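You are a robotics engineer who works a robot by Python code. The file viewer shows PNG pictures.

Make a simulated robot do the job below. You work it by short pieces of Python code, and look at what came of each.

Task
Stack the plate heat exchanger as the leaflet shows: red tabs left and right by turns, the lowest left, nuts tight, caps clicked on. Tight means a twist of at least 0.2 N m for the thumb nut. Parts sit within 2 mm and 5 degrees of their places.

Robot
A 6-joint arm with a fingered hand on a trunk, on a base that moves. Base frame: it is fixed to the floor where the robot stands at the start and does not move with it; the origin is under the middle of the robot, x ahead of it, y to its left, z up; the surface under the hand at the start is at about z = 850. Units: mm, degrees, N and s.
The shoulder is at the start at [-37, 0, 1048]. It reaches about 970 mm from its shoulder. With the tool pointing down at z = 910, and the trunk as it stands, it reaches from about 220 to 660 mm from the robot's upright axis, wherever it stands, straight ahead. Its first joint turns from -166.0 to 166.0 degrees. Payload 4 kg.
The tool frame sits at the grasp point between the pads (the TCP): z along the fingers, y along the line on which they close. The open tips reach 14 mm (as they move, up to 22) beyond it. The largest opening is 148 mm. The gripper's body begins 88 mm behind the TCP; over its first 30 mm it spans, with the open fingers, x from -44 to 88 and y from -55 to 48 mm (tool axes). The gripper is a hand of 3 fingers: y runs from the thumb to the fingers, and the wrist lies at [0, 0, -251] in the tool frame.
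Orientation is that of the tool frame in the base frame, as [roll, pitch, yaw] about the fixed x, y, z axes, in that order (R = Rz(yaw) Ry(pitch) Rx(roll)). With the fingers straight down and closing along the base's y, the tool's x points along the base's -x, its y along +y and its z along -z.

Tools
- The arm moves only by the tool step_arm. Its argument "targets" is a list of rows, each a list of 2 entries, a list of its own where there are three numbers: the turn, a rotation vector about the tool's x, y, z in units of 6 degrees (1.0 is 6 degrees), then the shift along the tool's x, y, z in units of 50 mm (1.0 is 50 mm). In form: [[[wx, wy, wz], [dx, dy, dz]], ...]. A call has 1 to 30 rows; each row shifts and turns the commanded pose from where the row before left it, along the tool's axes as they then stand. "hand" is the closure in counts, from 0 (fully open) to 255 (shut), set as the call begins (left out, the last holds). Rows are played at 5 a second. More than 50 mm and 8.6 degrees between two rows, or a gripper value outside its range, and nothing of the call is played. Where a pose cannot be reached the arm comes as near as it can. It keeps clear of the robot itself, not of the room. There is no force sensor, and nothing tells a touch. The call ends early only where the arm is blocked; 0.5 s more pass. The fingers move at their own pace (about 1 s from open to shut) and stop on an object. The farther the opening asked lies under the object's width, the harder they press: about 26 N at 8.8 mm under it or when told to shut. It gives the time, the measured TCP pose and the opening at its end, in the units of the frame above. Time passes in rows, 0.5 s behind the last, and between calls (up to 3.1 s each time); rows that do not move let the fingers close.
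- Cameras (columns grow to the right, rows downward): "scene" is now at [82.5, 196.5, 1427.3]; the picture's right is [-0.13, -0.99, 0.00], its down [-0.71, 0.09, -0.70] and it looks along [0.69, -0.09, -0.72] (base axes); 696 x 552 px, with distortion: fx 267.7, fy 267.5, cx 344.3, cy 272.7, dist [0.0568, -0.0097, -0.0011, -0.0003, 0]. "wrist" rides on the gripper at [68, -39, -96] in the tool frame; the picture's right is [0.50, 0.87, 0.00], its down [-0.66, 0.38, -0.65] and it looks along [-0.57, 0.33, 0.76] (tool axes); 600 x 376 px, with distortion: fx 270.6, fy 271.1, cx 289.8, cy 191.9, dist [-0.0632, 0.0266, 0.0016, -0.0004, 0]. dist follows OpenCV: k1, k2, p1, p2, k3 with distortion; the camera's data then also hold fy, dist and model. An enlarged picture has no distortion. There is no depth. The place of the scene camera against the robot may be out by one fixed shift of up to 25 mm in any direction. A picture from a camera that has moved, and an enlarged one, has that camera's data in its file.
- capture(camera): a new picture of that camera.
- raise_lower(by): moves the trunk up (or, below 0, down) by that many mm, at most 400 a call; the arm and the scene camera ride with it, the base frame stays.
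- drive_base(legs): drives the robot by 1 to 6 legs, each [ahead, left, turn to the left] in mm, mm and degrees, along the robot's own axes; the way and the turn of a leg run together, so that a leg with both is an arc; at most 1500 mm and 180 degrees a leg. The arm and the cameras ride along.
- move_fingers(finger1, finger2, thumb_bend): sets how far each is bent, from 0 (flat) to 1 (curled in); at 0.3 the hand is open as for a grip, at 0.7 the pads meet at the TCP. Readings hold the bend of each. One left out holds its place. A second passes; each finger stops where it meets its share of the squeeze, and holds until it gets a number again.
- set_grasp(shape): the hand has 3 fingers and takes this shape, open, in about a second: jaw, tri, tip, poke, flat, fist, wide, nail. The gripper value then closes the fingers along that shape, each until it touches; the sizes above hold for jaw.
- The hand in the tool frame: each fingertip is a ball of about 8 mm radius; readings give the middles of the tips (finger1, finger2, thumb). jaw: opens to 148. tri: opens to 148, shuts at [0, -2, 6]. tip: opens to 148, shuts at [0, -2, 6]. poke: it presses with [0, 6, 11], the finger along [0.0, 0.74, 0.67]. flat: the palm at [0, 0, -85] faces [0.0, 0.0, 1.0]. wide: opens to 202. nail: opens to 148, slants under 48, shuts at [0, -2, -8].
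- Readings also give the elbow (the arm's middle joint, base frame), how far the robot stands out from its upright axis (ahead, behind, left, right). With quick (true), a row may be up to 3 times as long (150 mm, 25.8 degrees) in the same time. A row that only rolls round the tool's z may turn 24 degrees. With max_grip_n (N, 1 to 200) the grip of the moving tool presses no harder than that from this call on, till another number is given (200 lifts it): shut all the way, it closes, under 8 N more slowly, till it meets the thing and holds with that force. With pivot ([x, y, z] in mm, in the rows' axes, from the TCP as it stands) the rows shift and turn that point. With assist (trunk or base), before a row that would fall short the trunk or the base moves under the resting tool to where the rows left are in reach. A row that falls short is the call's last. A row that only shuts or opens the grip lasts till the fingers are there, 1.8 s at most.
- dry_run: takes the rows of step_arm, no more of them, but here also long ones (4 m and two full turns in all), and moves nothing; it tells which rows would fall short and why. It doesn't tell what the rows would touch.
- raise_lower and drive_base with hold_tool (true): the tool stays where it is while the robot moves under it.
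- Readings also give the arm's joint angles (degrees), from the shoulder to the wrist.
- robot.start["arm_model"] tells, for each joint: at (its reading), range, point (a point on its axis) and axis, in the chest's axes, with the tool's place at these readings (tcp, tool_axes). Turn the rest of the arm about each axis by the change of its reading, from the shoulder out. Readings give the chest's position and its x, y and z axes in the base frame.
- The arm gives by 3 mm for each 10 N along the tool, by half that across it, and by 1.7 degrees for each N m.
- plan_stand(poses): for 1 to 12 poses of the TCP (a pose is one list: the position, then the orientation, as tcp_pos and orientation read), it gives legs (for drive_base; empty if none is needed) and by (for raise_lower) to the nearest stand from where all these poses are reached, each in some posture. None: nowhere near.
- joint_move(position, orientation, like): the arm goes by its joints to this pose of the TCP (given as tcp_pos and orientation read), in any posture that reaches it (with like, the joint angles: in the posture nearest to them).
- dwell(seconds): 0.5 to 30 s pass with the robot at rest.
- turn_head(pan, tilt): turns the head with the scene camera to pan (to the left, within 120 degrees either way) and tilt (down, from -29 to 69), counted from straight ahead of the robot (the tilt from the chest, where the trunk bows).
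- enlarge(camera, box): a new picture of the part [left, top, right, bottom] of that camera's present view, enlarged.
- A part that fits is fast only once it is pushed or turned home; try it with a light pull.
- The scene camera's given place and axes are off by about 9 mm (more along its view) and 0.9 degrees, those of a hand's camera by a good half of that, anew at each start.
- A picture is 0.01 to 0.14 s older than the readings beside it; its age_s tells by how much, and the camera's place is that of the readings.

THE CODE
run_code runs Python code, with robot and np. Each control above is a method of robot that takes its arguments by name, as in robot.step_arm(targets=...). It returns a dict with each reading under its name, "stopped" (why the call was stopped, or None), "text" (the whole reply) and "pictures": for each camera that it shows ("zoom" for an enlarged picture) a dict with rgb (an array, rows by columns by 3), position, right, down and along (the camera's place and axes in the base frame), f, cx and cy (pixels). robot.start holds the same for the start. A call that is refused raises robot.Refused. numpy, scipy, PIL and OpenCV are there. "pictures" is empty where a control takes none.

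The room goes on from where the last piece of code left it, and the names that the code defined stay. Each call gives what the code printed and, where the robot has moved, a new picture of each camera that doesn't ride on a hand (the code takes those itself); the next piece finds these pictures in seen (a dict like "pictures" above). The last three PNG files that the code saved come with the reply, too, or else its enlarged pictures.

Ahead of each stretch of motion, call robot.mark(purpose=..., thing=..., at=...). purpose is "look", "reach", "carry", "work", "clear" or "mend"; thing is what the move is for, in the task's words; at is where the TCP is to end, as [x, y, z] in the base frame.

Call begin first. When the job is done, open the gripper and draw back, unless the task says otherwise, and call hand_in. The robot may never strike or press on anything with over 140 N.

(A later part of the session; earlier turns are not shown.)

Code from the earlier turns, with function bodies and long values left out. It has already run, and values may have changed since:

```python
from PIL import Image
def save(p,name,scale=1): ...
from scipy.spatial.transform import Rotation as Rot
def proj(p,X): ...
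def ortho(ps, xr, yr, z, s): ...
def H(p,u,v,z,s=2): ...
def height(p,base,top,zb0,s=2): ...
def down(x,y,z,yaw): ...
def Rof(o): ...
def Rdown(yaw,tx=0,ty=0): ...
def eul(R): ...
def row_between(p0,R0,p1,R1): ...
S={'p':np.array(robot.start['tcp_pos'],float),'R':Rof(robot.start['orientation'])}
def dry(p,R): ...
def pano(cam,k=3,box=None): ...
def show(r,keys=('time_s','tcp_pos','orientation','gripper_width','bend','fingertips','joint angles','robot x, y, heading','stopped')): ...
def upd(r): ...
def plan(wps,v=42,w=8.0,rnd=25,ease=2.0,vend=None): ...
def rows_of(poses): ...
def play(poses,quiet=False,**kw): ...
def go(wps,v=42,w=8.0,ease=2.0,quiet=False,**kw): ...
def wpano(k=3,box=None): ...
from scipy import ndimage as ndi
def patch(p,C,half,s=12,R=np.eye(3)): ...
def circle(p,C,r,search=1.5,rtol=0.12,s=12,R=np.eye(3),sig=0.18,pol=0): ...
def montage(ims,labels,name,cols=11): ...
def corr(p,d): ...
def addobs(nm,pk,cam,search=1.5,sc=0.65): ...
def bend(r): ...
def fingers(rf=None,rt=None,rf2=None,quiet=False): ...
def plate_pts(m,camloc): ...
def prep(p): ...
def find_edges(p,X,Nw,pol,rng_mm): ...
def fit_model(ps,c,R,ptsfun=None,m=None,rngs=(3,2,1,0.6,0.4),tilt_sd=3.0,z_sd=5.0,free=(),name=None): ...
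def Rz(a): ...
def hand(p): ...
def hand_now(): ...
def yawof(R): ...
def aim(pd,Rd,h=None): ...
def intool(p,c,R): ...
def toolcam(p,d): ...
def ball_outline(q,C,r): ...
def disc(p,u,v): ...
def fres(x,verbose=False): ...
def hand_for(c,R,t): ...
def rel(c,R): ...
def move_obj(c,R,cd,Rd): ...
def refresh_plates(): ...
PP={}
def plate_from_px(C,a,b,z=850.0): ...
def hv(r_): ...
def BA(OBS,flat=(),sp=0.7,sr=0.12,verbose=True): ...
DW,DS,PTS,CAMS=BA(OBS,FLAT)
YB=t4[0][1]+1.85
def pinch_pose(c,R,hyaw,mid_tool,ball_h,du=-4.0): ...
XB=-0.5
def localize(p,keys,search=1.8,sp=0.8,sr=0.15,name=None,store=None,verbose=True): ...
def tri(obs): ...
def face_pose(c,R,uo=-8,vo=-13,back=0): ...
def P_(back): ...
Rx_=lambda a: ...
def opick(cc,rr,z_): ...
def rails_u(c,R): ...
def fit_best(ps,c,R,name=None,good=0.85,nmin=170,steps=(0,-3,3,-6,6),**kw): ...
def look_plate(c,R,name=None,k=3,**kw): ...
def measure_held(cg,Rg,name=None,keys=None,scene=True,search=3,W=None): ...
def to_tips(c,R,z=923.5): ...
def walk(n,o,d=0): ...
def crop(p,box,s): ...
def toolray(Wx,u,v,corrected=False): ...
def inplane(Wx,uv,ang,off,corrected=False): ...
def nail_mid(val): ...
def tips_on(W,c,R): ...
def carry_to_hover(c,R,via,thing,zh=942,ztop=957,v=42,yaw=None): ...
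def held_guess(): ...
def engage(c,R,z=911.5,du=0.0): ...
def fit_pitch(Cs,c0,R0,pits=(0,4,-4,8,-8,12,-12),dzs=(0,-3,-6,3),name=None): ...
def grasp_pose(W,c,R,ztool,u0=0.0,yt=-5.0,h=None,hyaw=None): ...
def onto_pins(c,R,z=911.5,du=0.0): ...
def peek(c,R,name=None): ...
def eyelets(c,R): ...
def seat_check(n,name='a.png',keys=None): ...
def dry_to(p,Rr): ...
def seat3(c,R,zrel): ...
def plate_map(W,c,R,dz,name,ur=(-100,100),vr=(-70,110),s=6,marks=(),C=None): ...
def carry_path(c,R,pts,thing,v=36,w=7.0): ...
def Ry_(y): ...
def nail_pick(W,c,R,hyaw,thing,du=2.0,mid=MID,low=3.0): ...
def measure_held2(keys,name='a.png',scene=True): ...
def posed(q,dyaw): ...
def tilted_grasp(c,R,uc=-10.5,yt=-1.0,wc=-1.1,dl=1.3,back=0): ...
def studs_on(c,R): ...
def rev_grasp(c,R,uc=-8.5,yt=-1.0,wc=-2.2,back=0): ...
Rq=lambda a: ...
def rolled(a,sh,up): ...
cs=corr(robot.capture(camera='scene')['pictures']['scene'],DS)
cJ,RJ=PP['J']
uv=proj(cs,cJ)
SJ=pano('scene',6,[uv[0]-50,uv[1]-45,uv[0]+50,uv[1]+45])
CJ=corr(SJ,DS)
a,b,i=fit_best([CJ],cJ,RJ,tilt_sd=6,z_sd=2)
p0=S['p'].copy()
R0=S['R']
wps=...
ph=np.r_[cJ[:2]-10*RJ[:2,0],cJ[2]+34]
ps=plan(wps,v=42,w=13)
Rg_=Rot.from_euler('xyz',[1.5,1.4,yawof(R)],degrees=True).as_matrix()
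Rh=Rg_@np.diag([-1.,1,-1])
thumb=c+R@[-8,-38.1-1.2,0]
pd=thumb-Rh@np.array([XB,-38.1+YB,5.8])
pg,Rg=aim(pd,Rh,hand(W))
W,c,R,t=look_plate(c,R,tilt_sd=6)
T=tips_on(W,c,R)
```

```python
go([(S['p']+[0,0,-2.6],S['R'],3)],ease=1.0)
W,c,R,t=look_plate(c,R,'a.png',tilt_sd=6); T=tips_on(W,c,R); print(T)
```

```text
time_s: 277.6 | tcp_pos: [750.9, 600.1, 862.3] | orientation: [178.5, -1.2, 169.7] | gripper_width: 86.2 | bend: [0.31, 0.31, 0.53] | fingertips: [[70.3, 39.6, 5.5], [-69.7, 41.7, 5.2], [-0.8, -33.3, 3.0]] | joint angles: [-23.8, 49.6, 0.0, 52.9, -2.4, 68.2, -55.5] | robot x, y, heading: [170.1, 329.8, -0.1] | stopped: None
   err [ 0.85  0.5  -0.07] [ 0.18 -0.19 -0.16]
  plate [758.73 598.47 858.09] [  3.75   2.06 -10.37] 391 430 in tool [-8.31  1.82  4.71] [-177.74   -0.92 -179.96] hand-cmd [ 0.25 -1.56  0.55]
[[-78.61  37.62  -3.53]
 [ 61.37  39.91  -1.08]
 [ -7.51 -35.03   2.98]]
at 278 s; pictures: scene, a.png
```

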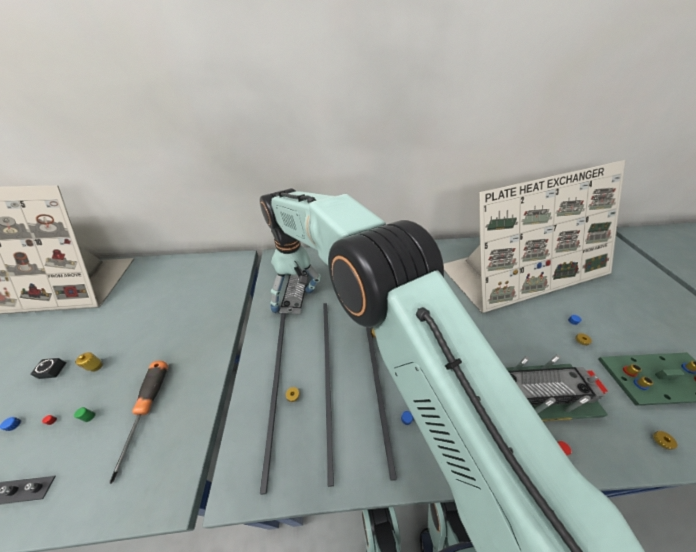

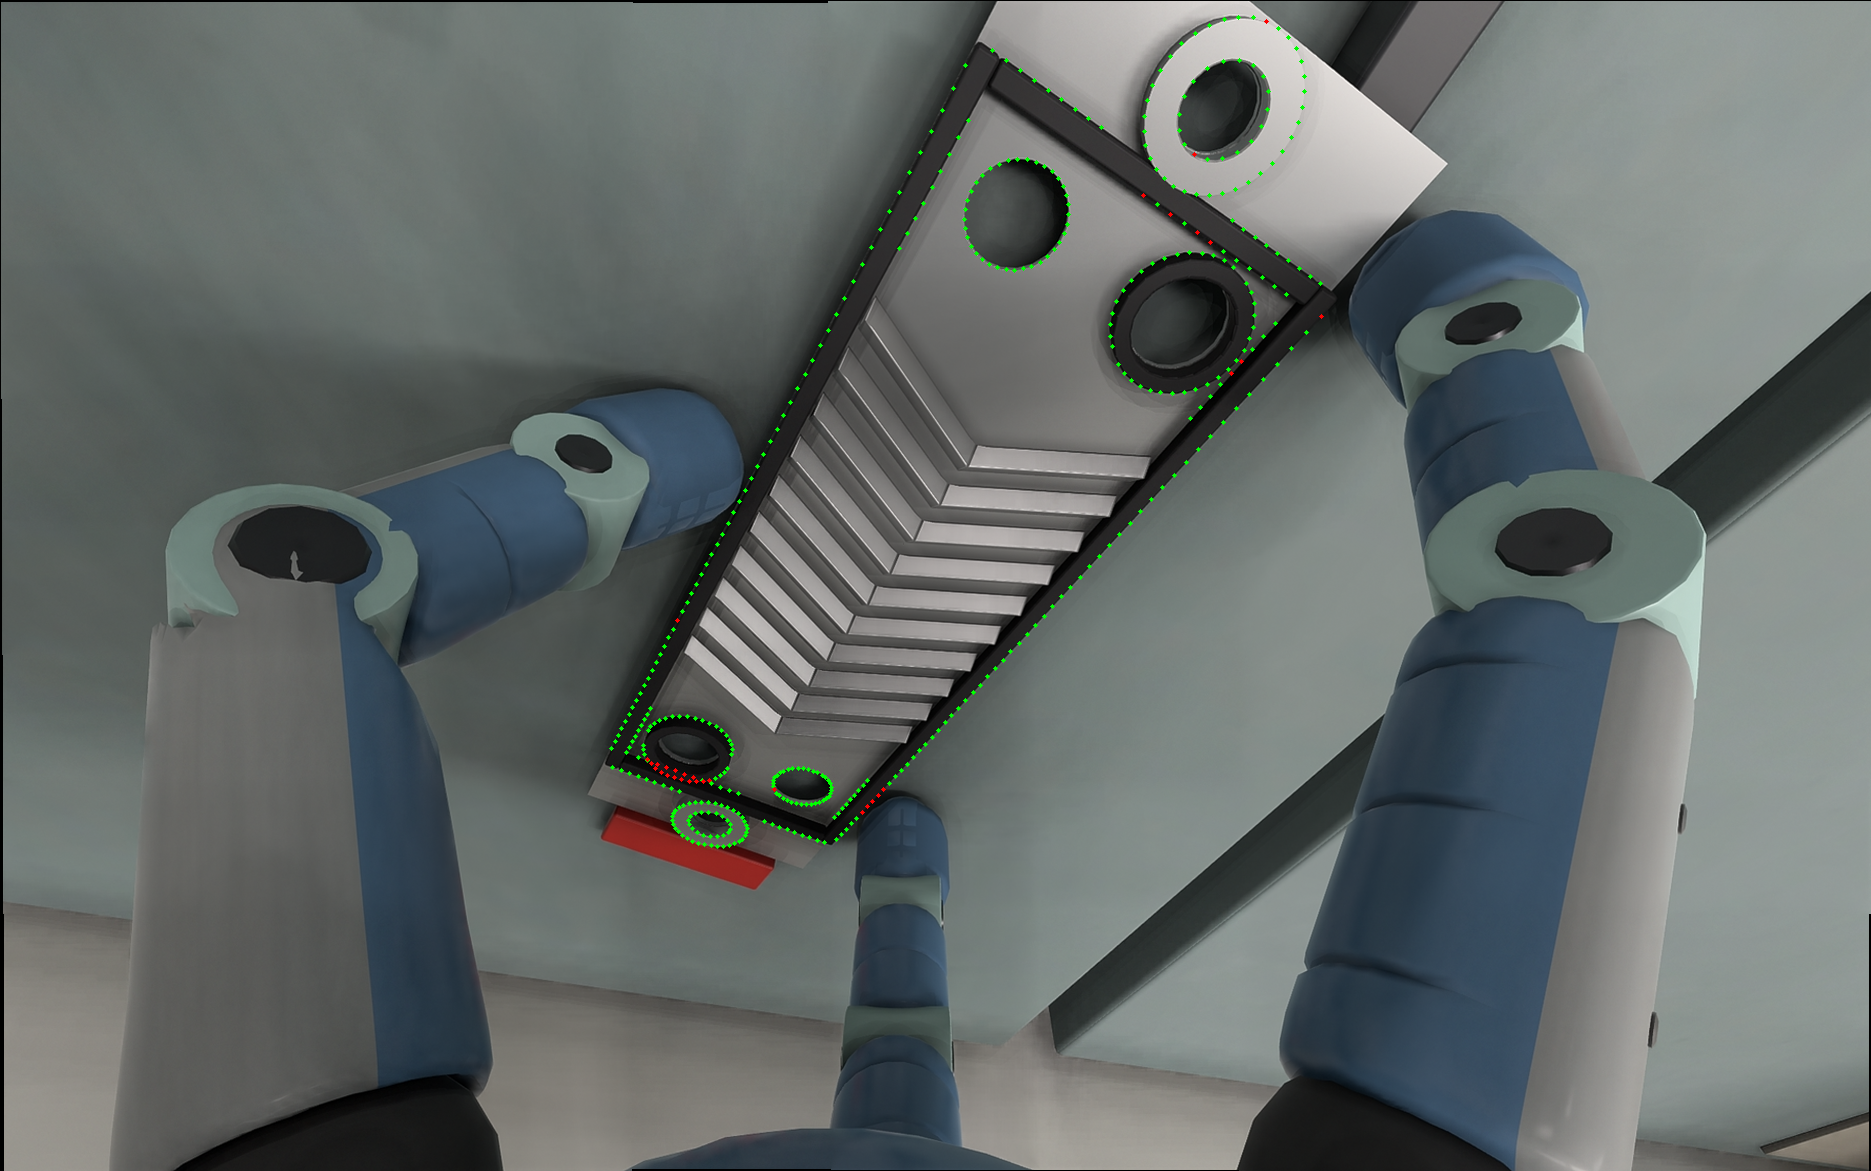

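```python
zt=(c+R@[90,-26.8,-3.9])[2]; print(zt)
Rg_=Rot.from_euler('xyz',[1.25,0.2,yawof(R)],degrees=True).as_matrix(); Rh=Rg_@np.diag([-1.,1,-1])
thumb=c+R@[-46.5,-54+14.2,0]; thumb[2]=zt+8.5
pd=thumb-Rh@np.array([XB,-54+YB,6.0]); pg,Rg=aim(pd,Rh,hand(W)); print(pg-S['p'])
robot.mark(purpose='reach',thing='tenth plate',at=[float(a) for a in pg.round()])
go([(S['p']+[0,0,20],S['R'],14)],ease=1.0,quiet=True)
go([(pg+[0,0,21],Rg,14),(pg+[0,0,14],Rg,10)],ease=1.5,hand=hv(54),max_grip_n=200)
W,c,R,t=look_plate(c,R,'a.png',tilt_sd=6); T=tips_on(W,c,R); print(T)
```

```text
849.2239352587544
[-35.36  22.49   1.97]
time_s: 280.3 | tcp_pos: [713.9, 621.9, 878.8] | orientation: [178.4, -0.2, 169.7] | gripper_width: 88.9 | bend: [0.46, 0.46, 0.46] | fingertips: [[45.2, 26.4, 5.4], [-44.0, 24.7, 5.8], [0.1, -53.1, 6.0]] | joint angles: [-27.3, 43.4, 0.0, 63.0, -3.7, 63.6, -51.4] | robot x, y, heading: [170.1, 329.8, -0.1] | stopped: None
   err [-0.8  -0.18  0.46] [-0.15 -0.25 -0.18]
  plate [759.21 601.37 859.45] [ -0.01   2.86 -11.13] 420 432 in tool [-47.79 -12.77  19.21] [ 178.37   -2.67 -179.1 ] hand-cmd [-0.27 -0.15  0.81]
[[-94.13  37.43  10.51]
 [ -5.    37.02  14.25]
 [-47.82 -41.37   9.82]]
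at 280 s; pictures: scene, a.png
```

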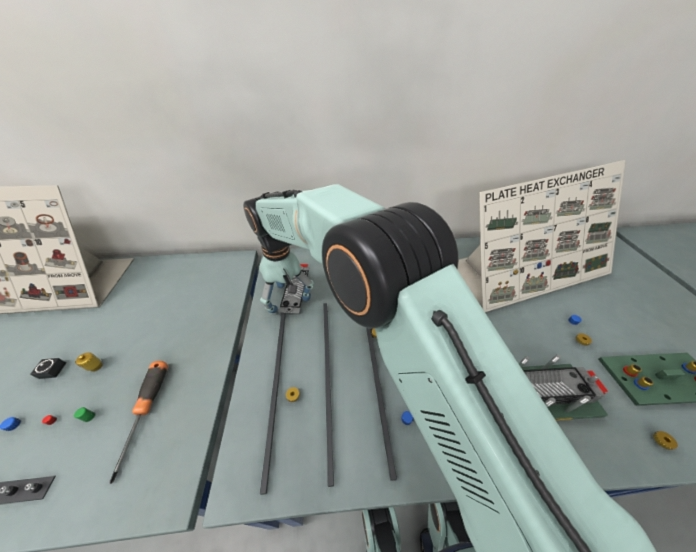

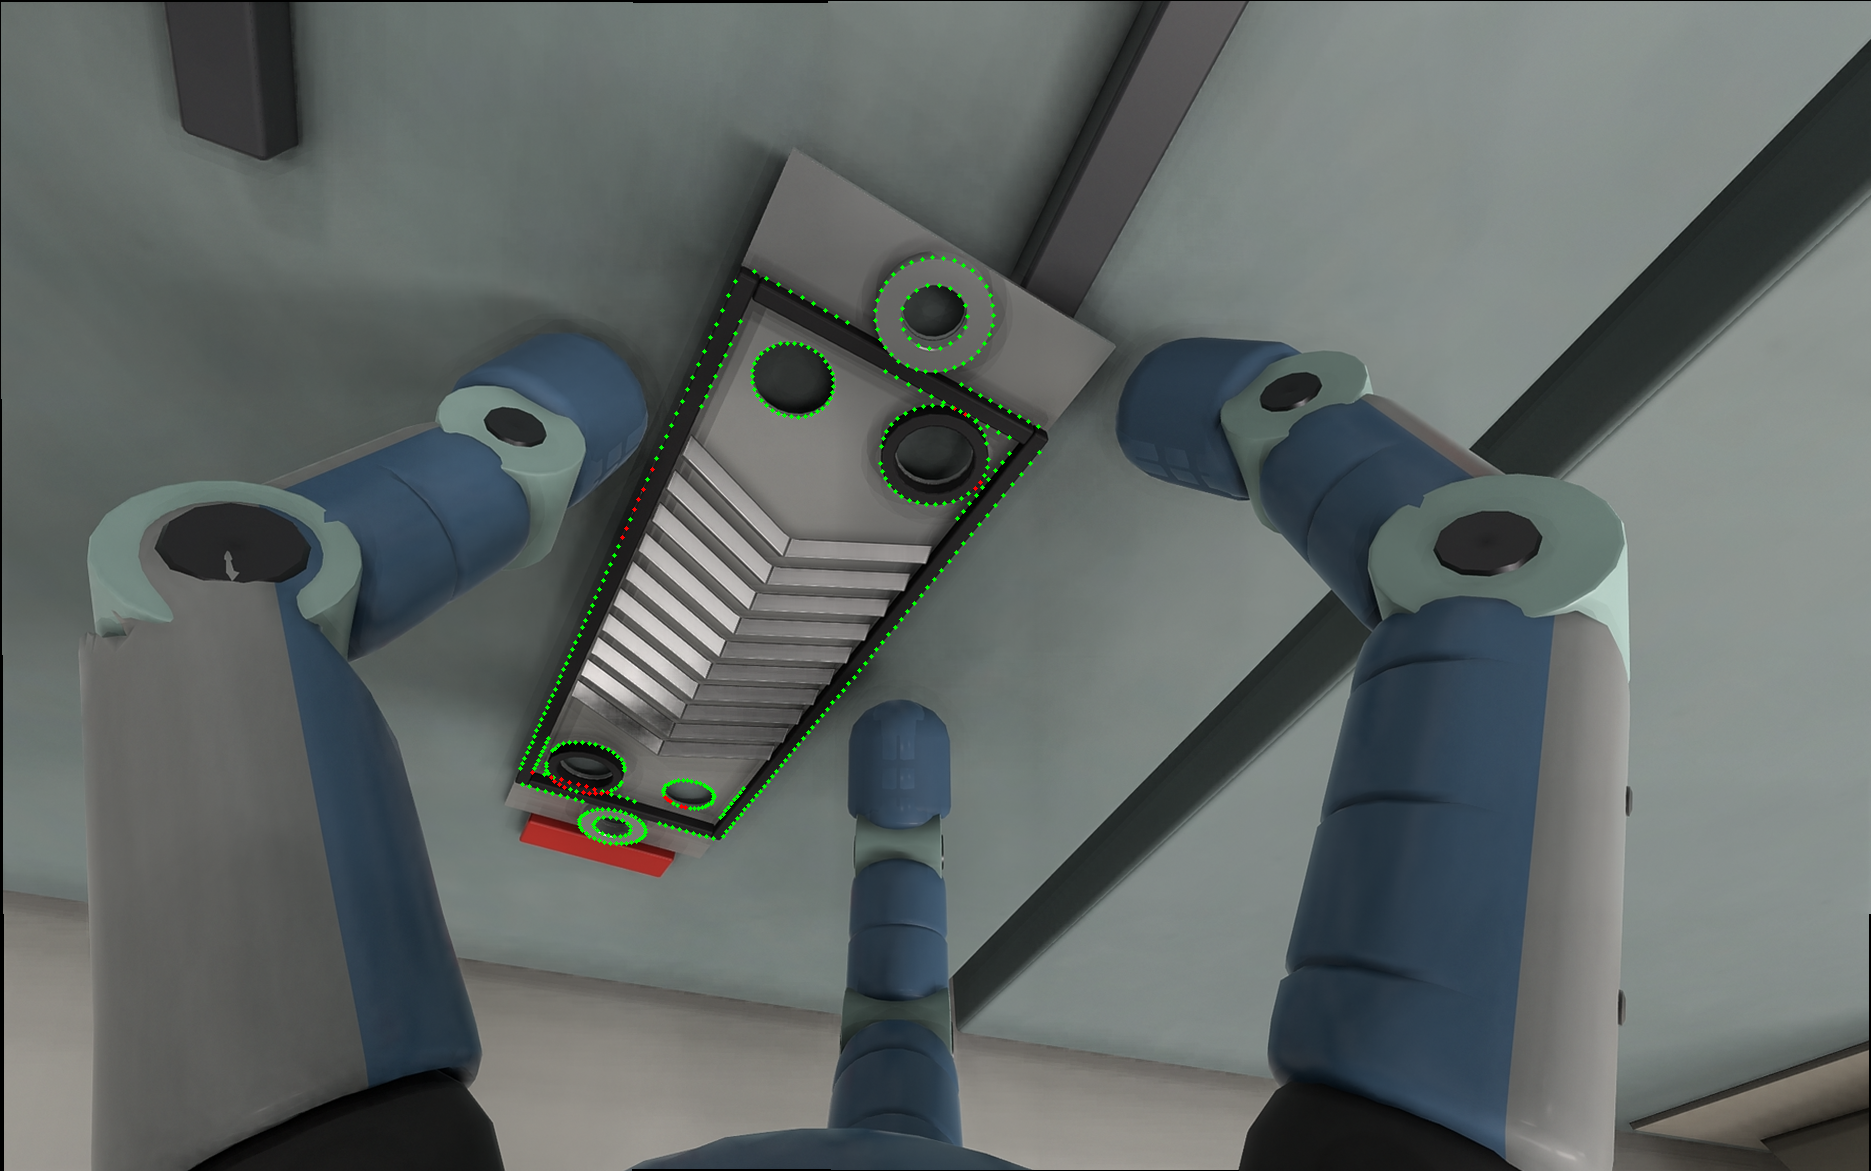

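```python
Rg_=Rot.from_euler('xyz',[0.3,0.3,yawof(R)],degrees=True).as_matrix(); Rh=Rg_@np.diag([-1.,1,-1])
thumb=c+R@[-46.5,-53.1+14.0,0]; thumb[2]=(c+R@[-46.5,0,0])[2]-1.7
pd=thumb-Rh@np.array([XB,-53.1+YB,6.0]); pg,Rg=aim(pd,Rh,hand(W)); print(pg-S['p'])
go([(pg+[0,0,7],Rg,8),(pg,Rg,4)],ease=1.2,max_grip_n=14)
W,c,R,t=look_plate(c,R,'a.png',tilt_sd=6); T=tips_on(W,c,R); print(T)
```

```text
[  1.38   1.87 -12.81]
time_s: 281.4 | tcp_pos: [716.3, 624.0, 865.5] | orientation: [179.8, -0.6, 168.9] | gripper_width: 91.8 | bend: [0.45, 0.45, 0.45] | fingertips: [[47.3, 26.9, 6.4], [-46.5, 27.1, 5.7], [-0.4, -53.8, 6.2]] | joint angles: [-27.6, 45.8, 0.0, 60.7, -4.6, 64.8, -49.8] | robot x, y, heading: [170.1, 329.8, -0.1] | stopped: None
   err [ 0.22  0.04 -0.04] [-0.08  0.02 -0.2 ]
  plate [759.5  601.47 858.33] [  0.06   2.88 -11.01] 428 438 in tool [-46.99 -14.58   6.81] [179.7   -2.32 179.97] hand-cmd [0.15 0.77 0.15]
[[-94.2   41.54  -3.2 ]
 [ -0.51  41.67   1.3 ]
 [-46.59 -39.19  -1.48]]
at 281 s; pictures: scene, a.png
```

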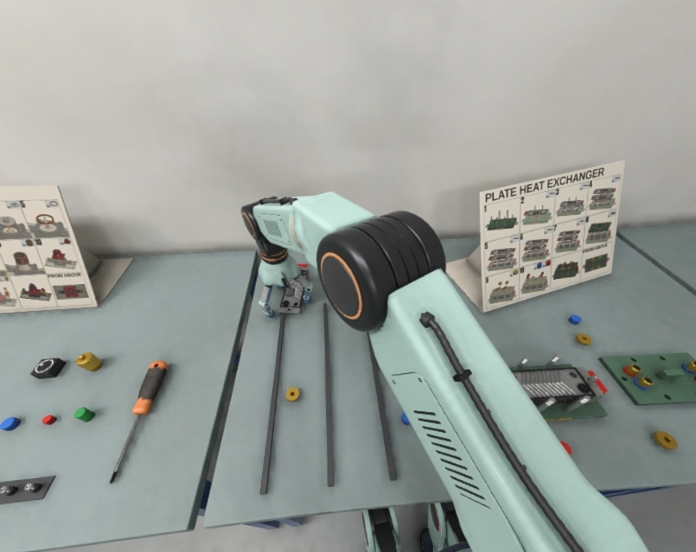

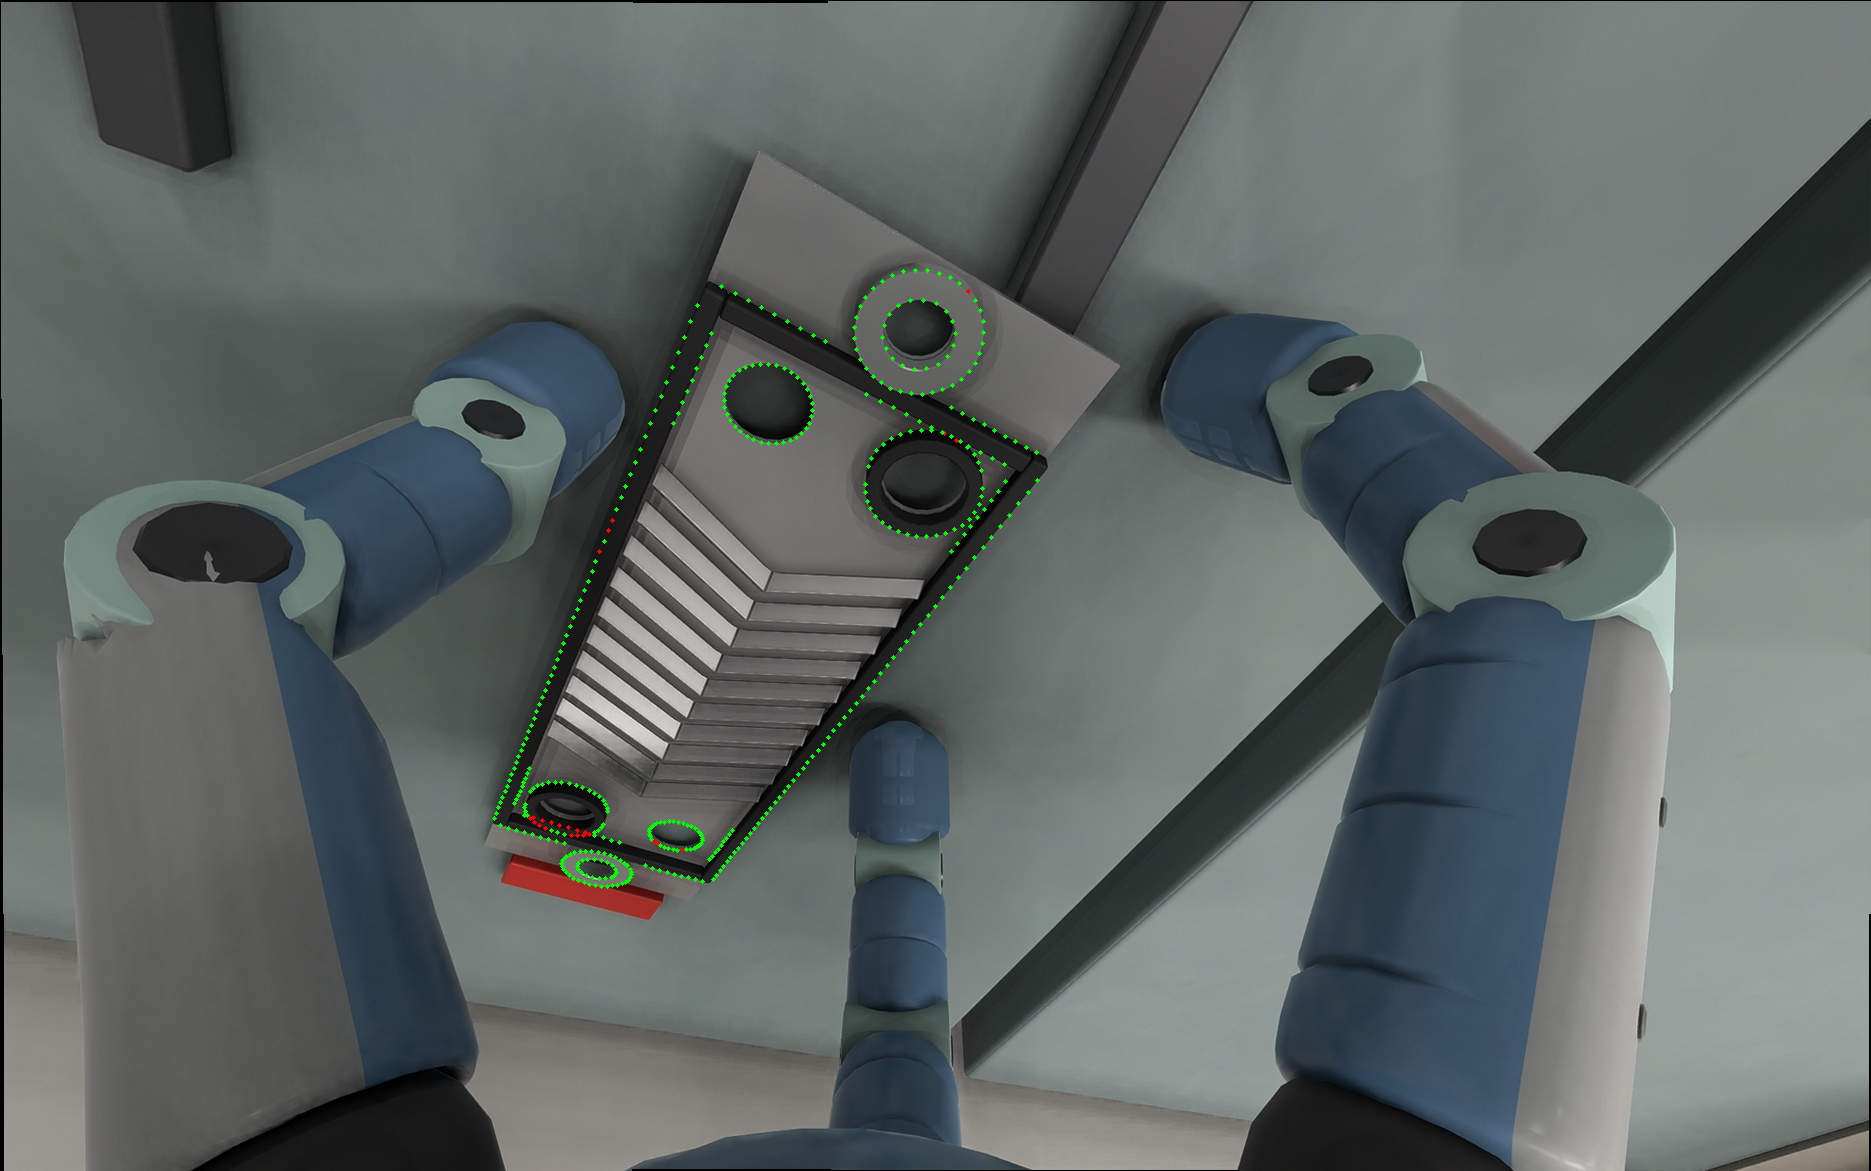

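```python
fingers(35,44.5)
W,c,R,t=look_plate(c,R,'b.png',tilt_sd=6); T=tips_on(W,c,R); print(T); S['t']=t
assert T[:,2].max()<1.8 and abs(T[:,1]).max()<35.5
robot.mark(purpose='carry',thing='tenth plate',at=[424,162,909])
go([(S['p']+[0,0,14],S['R'],6)],ease=1.0)
W,c,R,t=look_plate(*held_guess(),'a.png',tilt_sd=8); print(tips_on(W,c,R)); S['t']=t
```

```text
time_s: 282.7 | tcp_pos: [716.3, 623.9, 865.4] | orientation: [179.8, -0.6, 168.9] | gripper_width: 57.6 | bend: [0.55, 0.55, 0.48] | fingertips: [[31.4, 18.0, 6.4], [-30.1, 17.4, 5.7], [0.2, -47.1, 6.0]] | joint angles: [-27.6, 45.7, 0.0, 60.7, -4.6, 64.7, -49.8] | robot x, y, heading: [170.1, 329.8, -0.1] | stopped: None
   radii [36.19 34.77 47.1 ]
  plate [759.38 602.42 858.93] [ -0.5    2.86 -11.3 ] 406 420 in tool [-46.72 -13.61   6.17] [ 179.11   -2.32 -179.74] hand-cmd [0.1  0.73 0.1 ]
[[-78.19  31.3   -2.91]
 [-16.77  30.93   0.27]
 [-46.74 -33.67  -2.25]]
time_s: 283.8 | tcp_pos: [716.6, 624.2, 879.3] | orientation: [179.8, -0.6, 168.9] | gripper_width: 57.2 | bend: [0.55, 0.57, 0.49] | fingertips: [[30.1, 18.1, 7.0], [-26.6, 15.4, 4.9], [-0.2, -47.8, 6.7]] | joint angles: [-27.6, 44.8, 0.0, 60.4, -4.6, 66.0, -49.9] | robot x, y, heading: [170.1, 329.8, -0.1] | stopped: None
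   err [ 0.52  0.24 -0.24] [-0.08  0.02 -0.2 ]
  ** weak fit 186 289
  plate [760.01 600.42 869.57] [ -1.5    4.27 -11.  ] 186 284 in tool [-47.06 -14.29   8.99] [178.1   -3.76 179.92] hand-cmd [ 0.58 -0.53 -0.46]
[[-77.08  32.58  -1.99]
 [-20.64  29.61   3.73]
 [-46.95 -33.4   -1.9 ]]
at 284 s; pictures: scene, b.png, a.png
```

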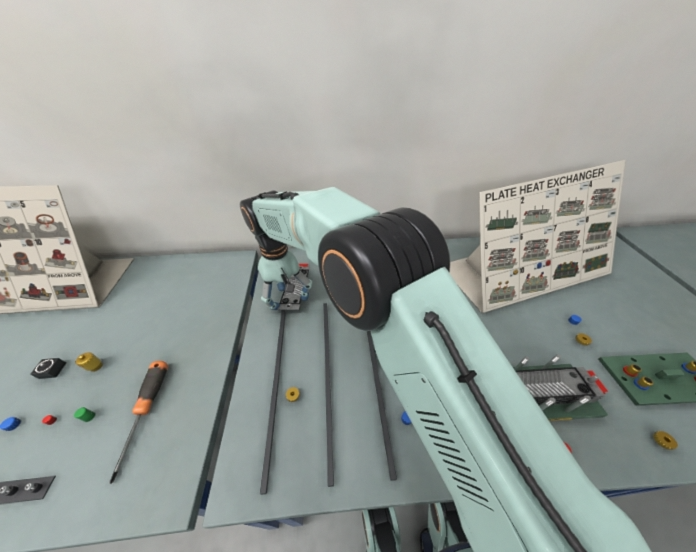

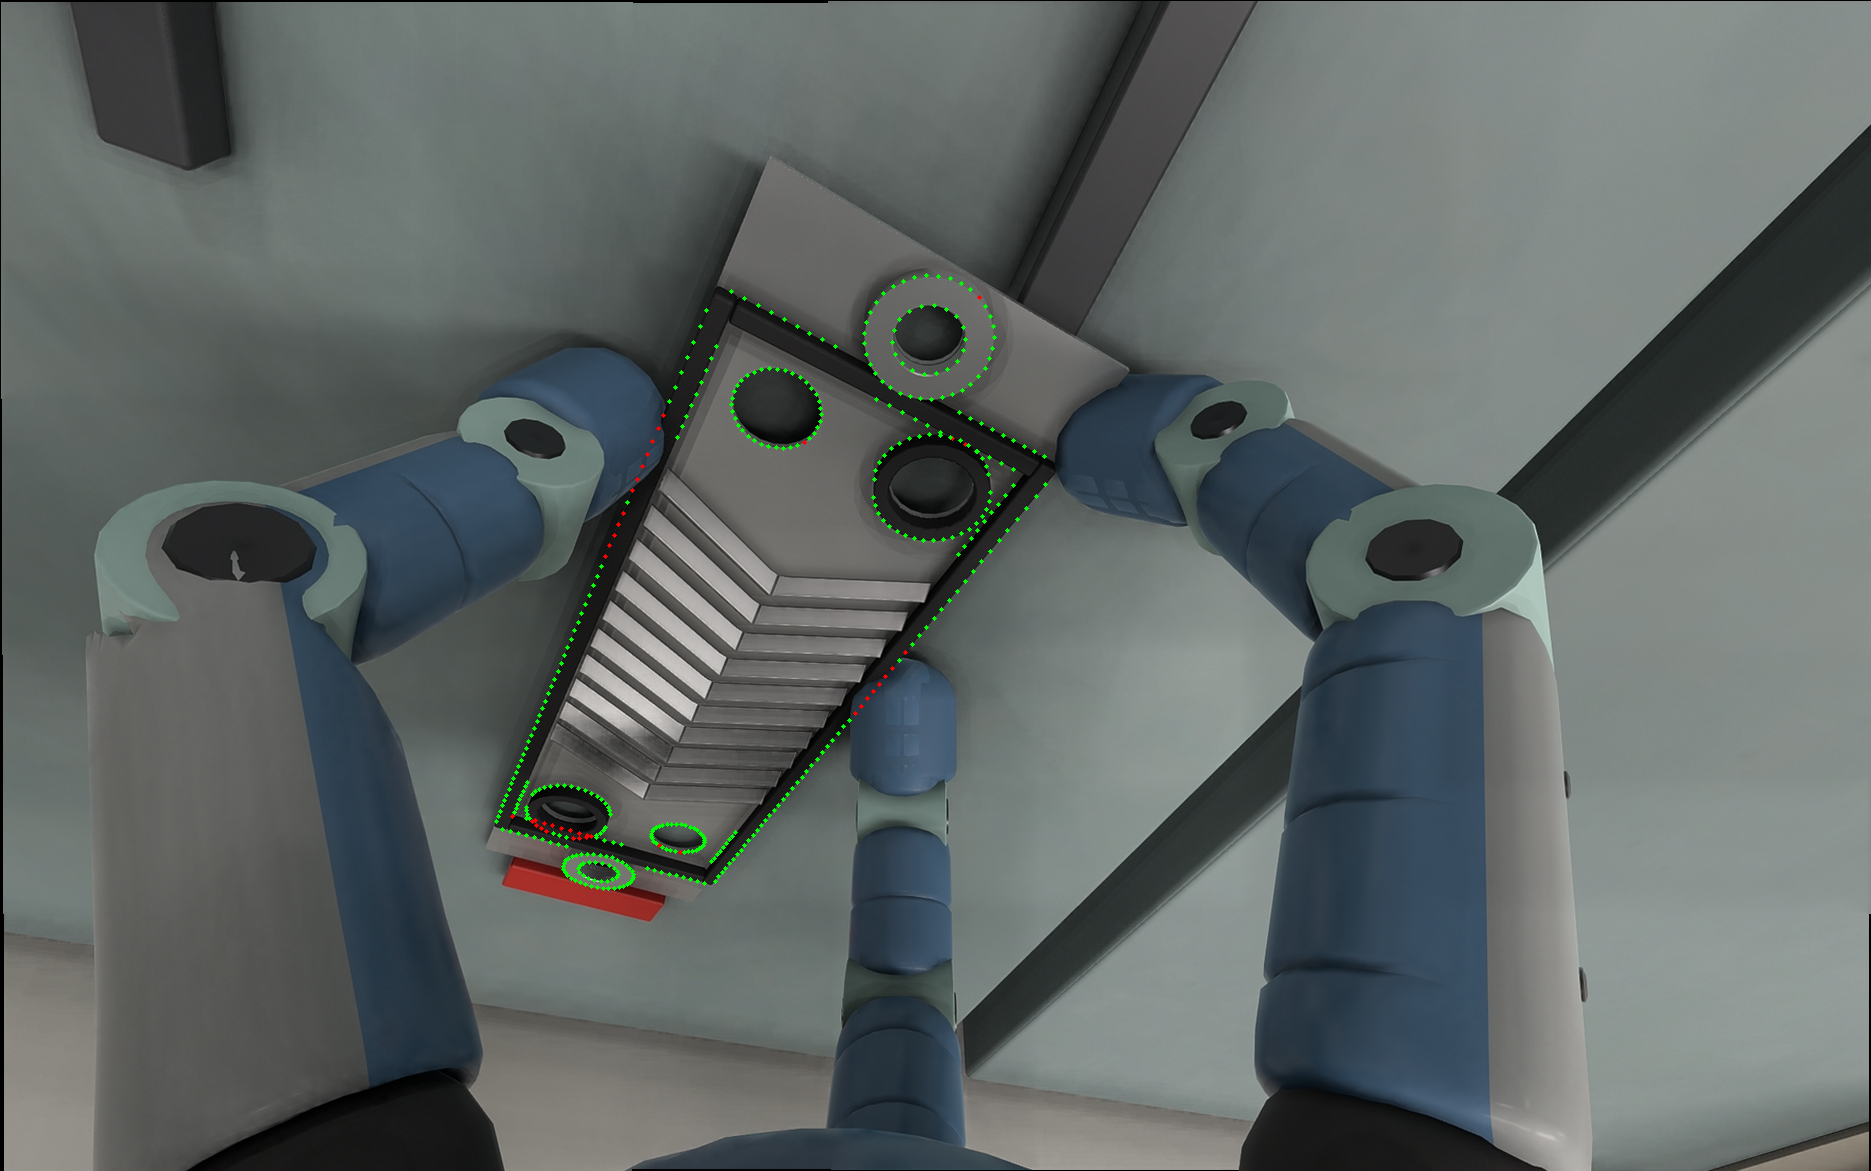

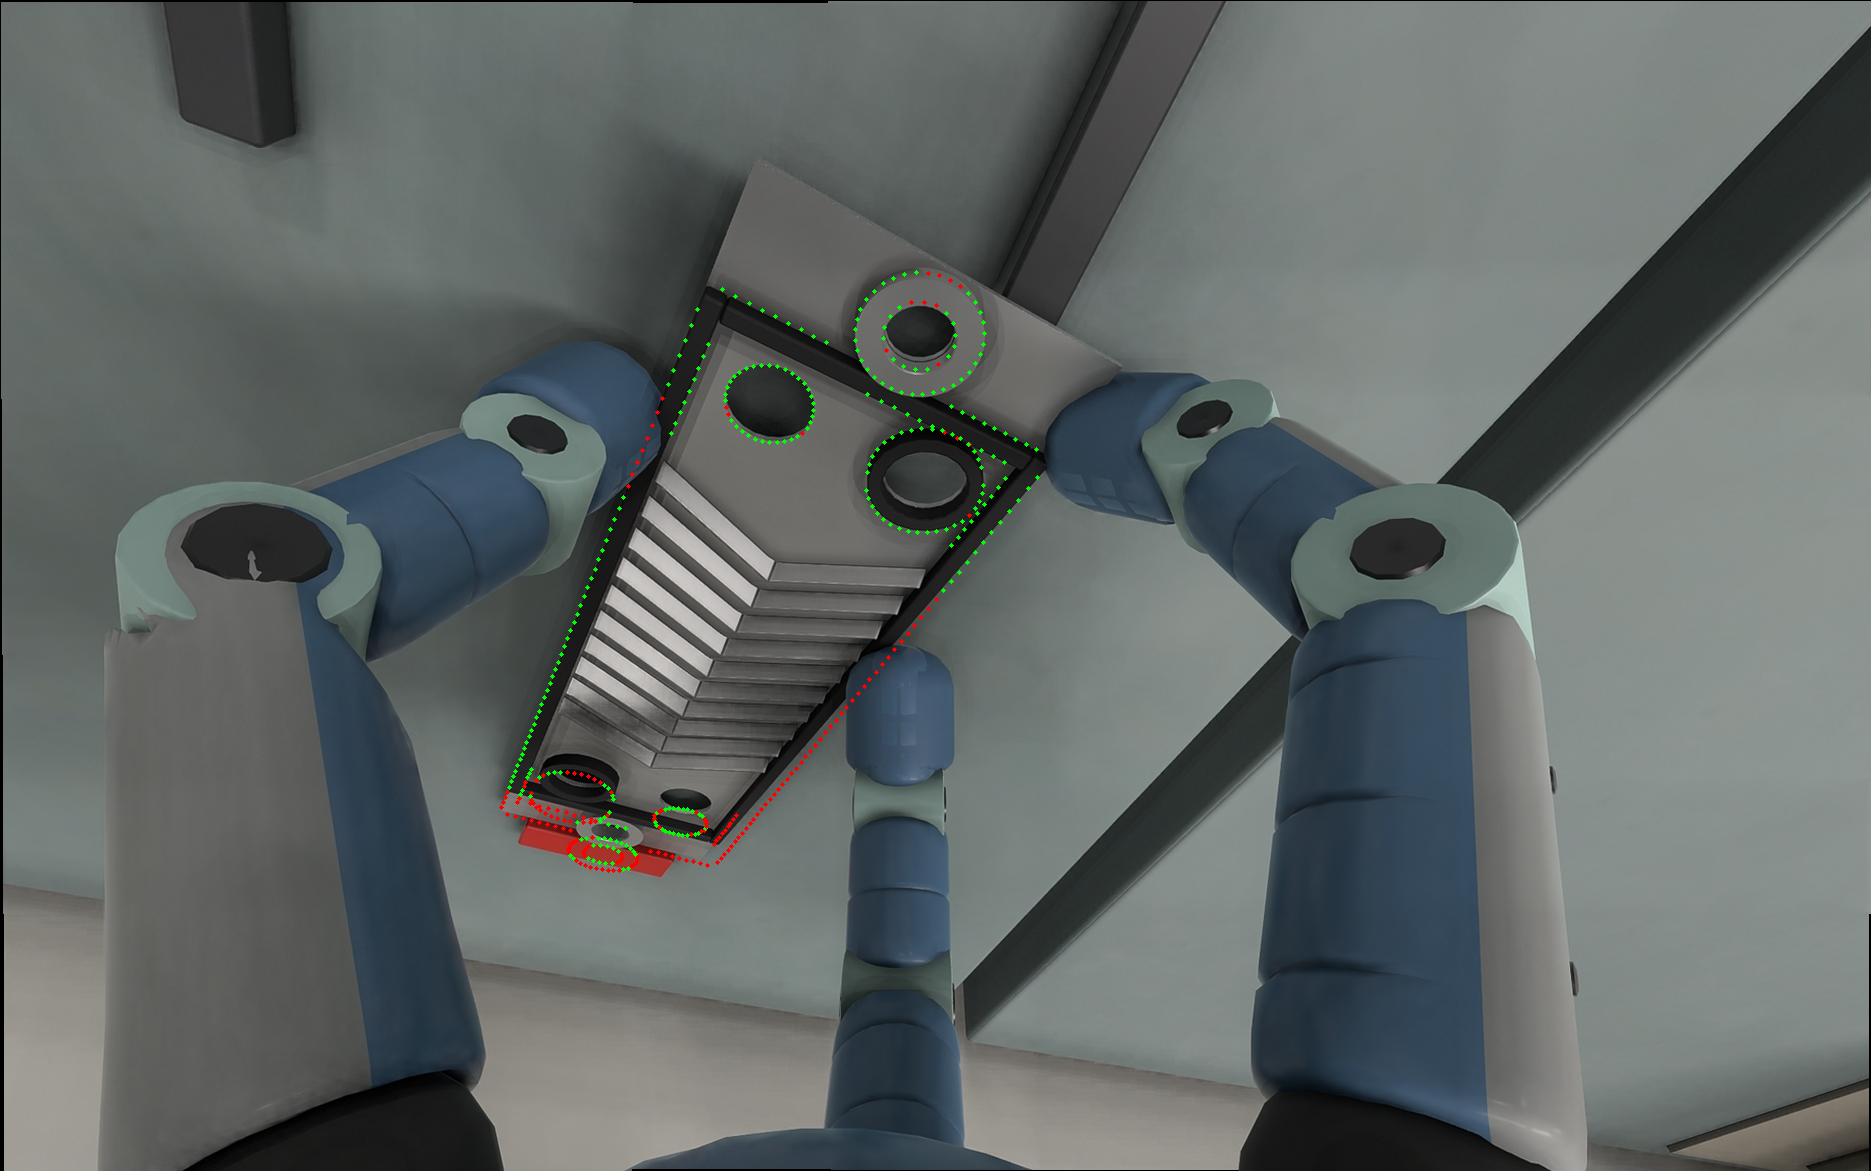

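```python
W=wpano(3); C0=corr(W,DW); c,R,i=fit_pitch([C0],c,R,pits=(3,4,5,2),dzs=(-3,-4,-2),name='a.png'); print(c,eul(R),i['inl'],i['n']); print(tips_on(W,c,R)); S['t']=intool(W,c,R)
print('far tip bottom',(c+R@[100,0,-3.9]), 'near bottom',c+R@[-90,0,-3.9])
im=ortho([C0],(600,720),(570,670),859.0,8); Image.fromarray(im).save('b.png')
cs=corr(robot.capture(camera='scene')['pictures']['scene'],DS); uv=proj(cs,np.array([[700,620,859],[450,650,859.]])); print(uv)
SR=pano('scene',6,[255,290,320,430]); CR=corr(SR,DS)
im2=ortho([CR],(420,720),(570,700),859.0,3); Image.fromarray(im2).save('c.png')
for xx in (665,650,635,620):
    row=im[int((720-xx)*8)].astype(float).mean(1); g=np.gradient(ndi.gaussian_filter1d(row,1.5)); 
    pk=[(round(670-k/8,1),round(g[k],1)) for k in range(2,len(g)-2) if abs(g[k])>1.0 and abs(g[k])>=abs(g[k-1]) and abs(g[k])>abs(g[k+1])]; print(xx,pk)
for xx in (640,600,560,520,440):
    row=im2[int((720-xx)*3)].astype(float).mean(1); g=np.gradient(ndi.gaussian_filter1d(row,1.0)); 
    pk=[(round(700-k/3,1),round(g[k],1)) for k in range(2,len(g)-2) if abs(g[k])>3.0 and abs(g[k])>=abs(g[k-1]) and abs(g[k])>abs(g[k+1])]; print(xx,pk)
```

```text
[759.64 600.42 867.04] [ -2.16   6.85 -11.05] 386 413
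[[-76.84  32.64  -2.53]
 [-20.72  29.56   5.69]
 [-46.76 -33.36  -1.84]]
far tip bottom [856.6  581.32 851.24] near bottom [671.46 617.5  873.91]
[[287.74 304.28]
 [270.97 403.85]]
665 [(638.2, np.float64(-10.8)), (637.8, np.float64(2.9)), (629.4, np.float64(-6.7)), (628.4, np.float64(2.9)), (627.2, np.float64(-2.3)), (626.6, np.float64(3.0)), (625.6, np.float64(2.3)), (624.1, np.float64(1.0)), (623.1, np.float64(1.4))]
650 [(640.2, np.float64(-1.0)), (639.9, np.float64(-1.1)), (639.0, np.float64(-10.9)), (638.5, np.float64(4.4)), (630.1, np.float64(-8.4)), (629.1, np.float64(2.6)), (628.0, np.float64(-2.1)), (627.5, np.float64(4.1)), (626.5, np.float64(2.0)), (625.4, np.float64(1.5)), (624.1, np.float64(1.5)), (622.9, np.float64(1.4)), (621.8, np.float64(1.2)), (599.1, np.float64(-31.0))]
635 [(644.5, np.float64(-35.3))]
620 []
640 [(638.3, np.float64(-15.0)), (629.3, np.float64(-7.4)), (626.7, np.float64(5.4)), (620.0, np.float64(3.6))]
600 [(640.3, np.float64(-19.9)), (631.3, np.float64(-8.3)), (629.0, np.float64(7.2)), (627.3, np.float64(3.8)), (625.7, np.float64(3.1)), (623.7, np.float64(3.7))]
560 [(642.7, np.float64(-19.0)), (633.7, np.float64(-9.2)), (631.3, np.float64(10.3)), (627.3, np.float64(3.6)), (625.7, np.float64(3.5))]
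520 [(645.0, np.float64(-18.7)), (636.0, np.float64(-10.5)), (633.3, np.float64(9.3)), (631.3, np.float64(3.1)), (628.7, np.float64(4.0)), (627.0, np.float64(3.4))]
440 [(649.7, np.float64(-18.1)), (640.3, np.float64(-11.8)), (638.0, np.float64(9.0)), (635.7, np.float64(3.6)), (633.3, np.float64(3.9)), (631.0, np.float64(3.0))]
at 284 s; pictures: a.png, b.png, c.png
```

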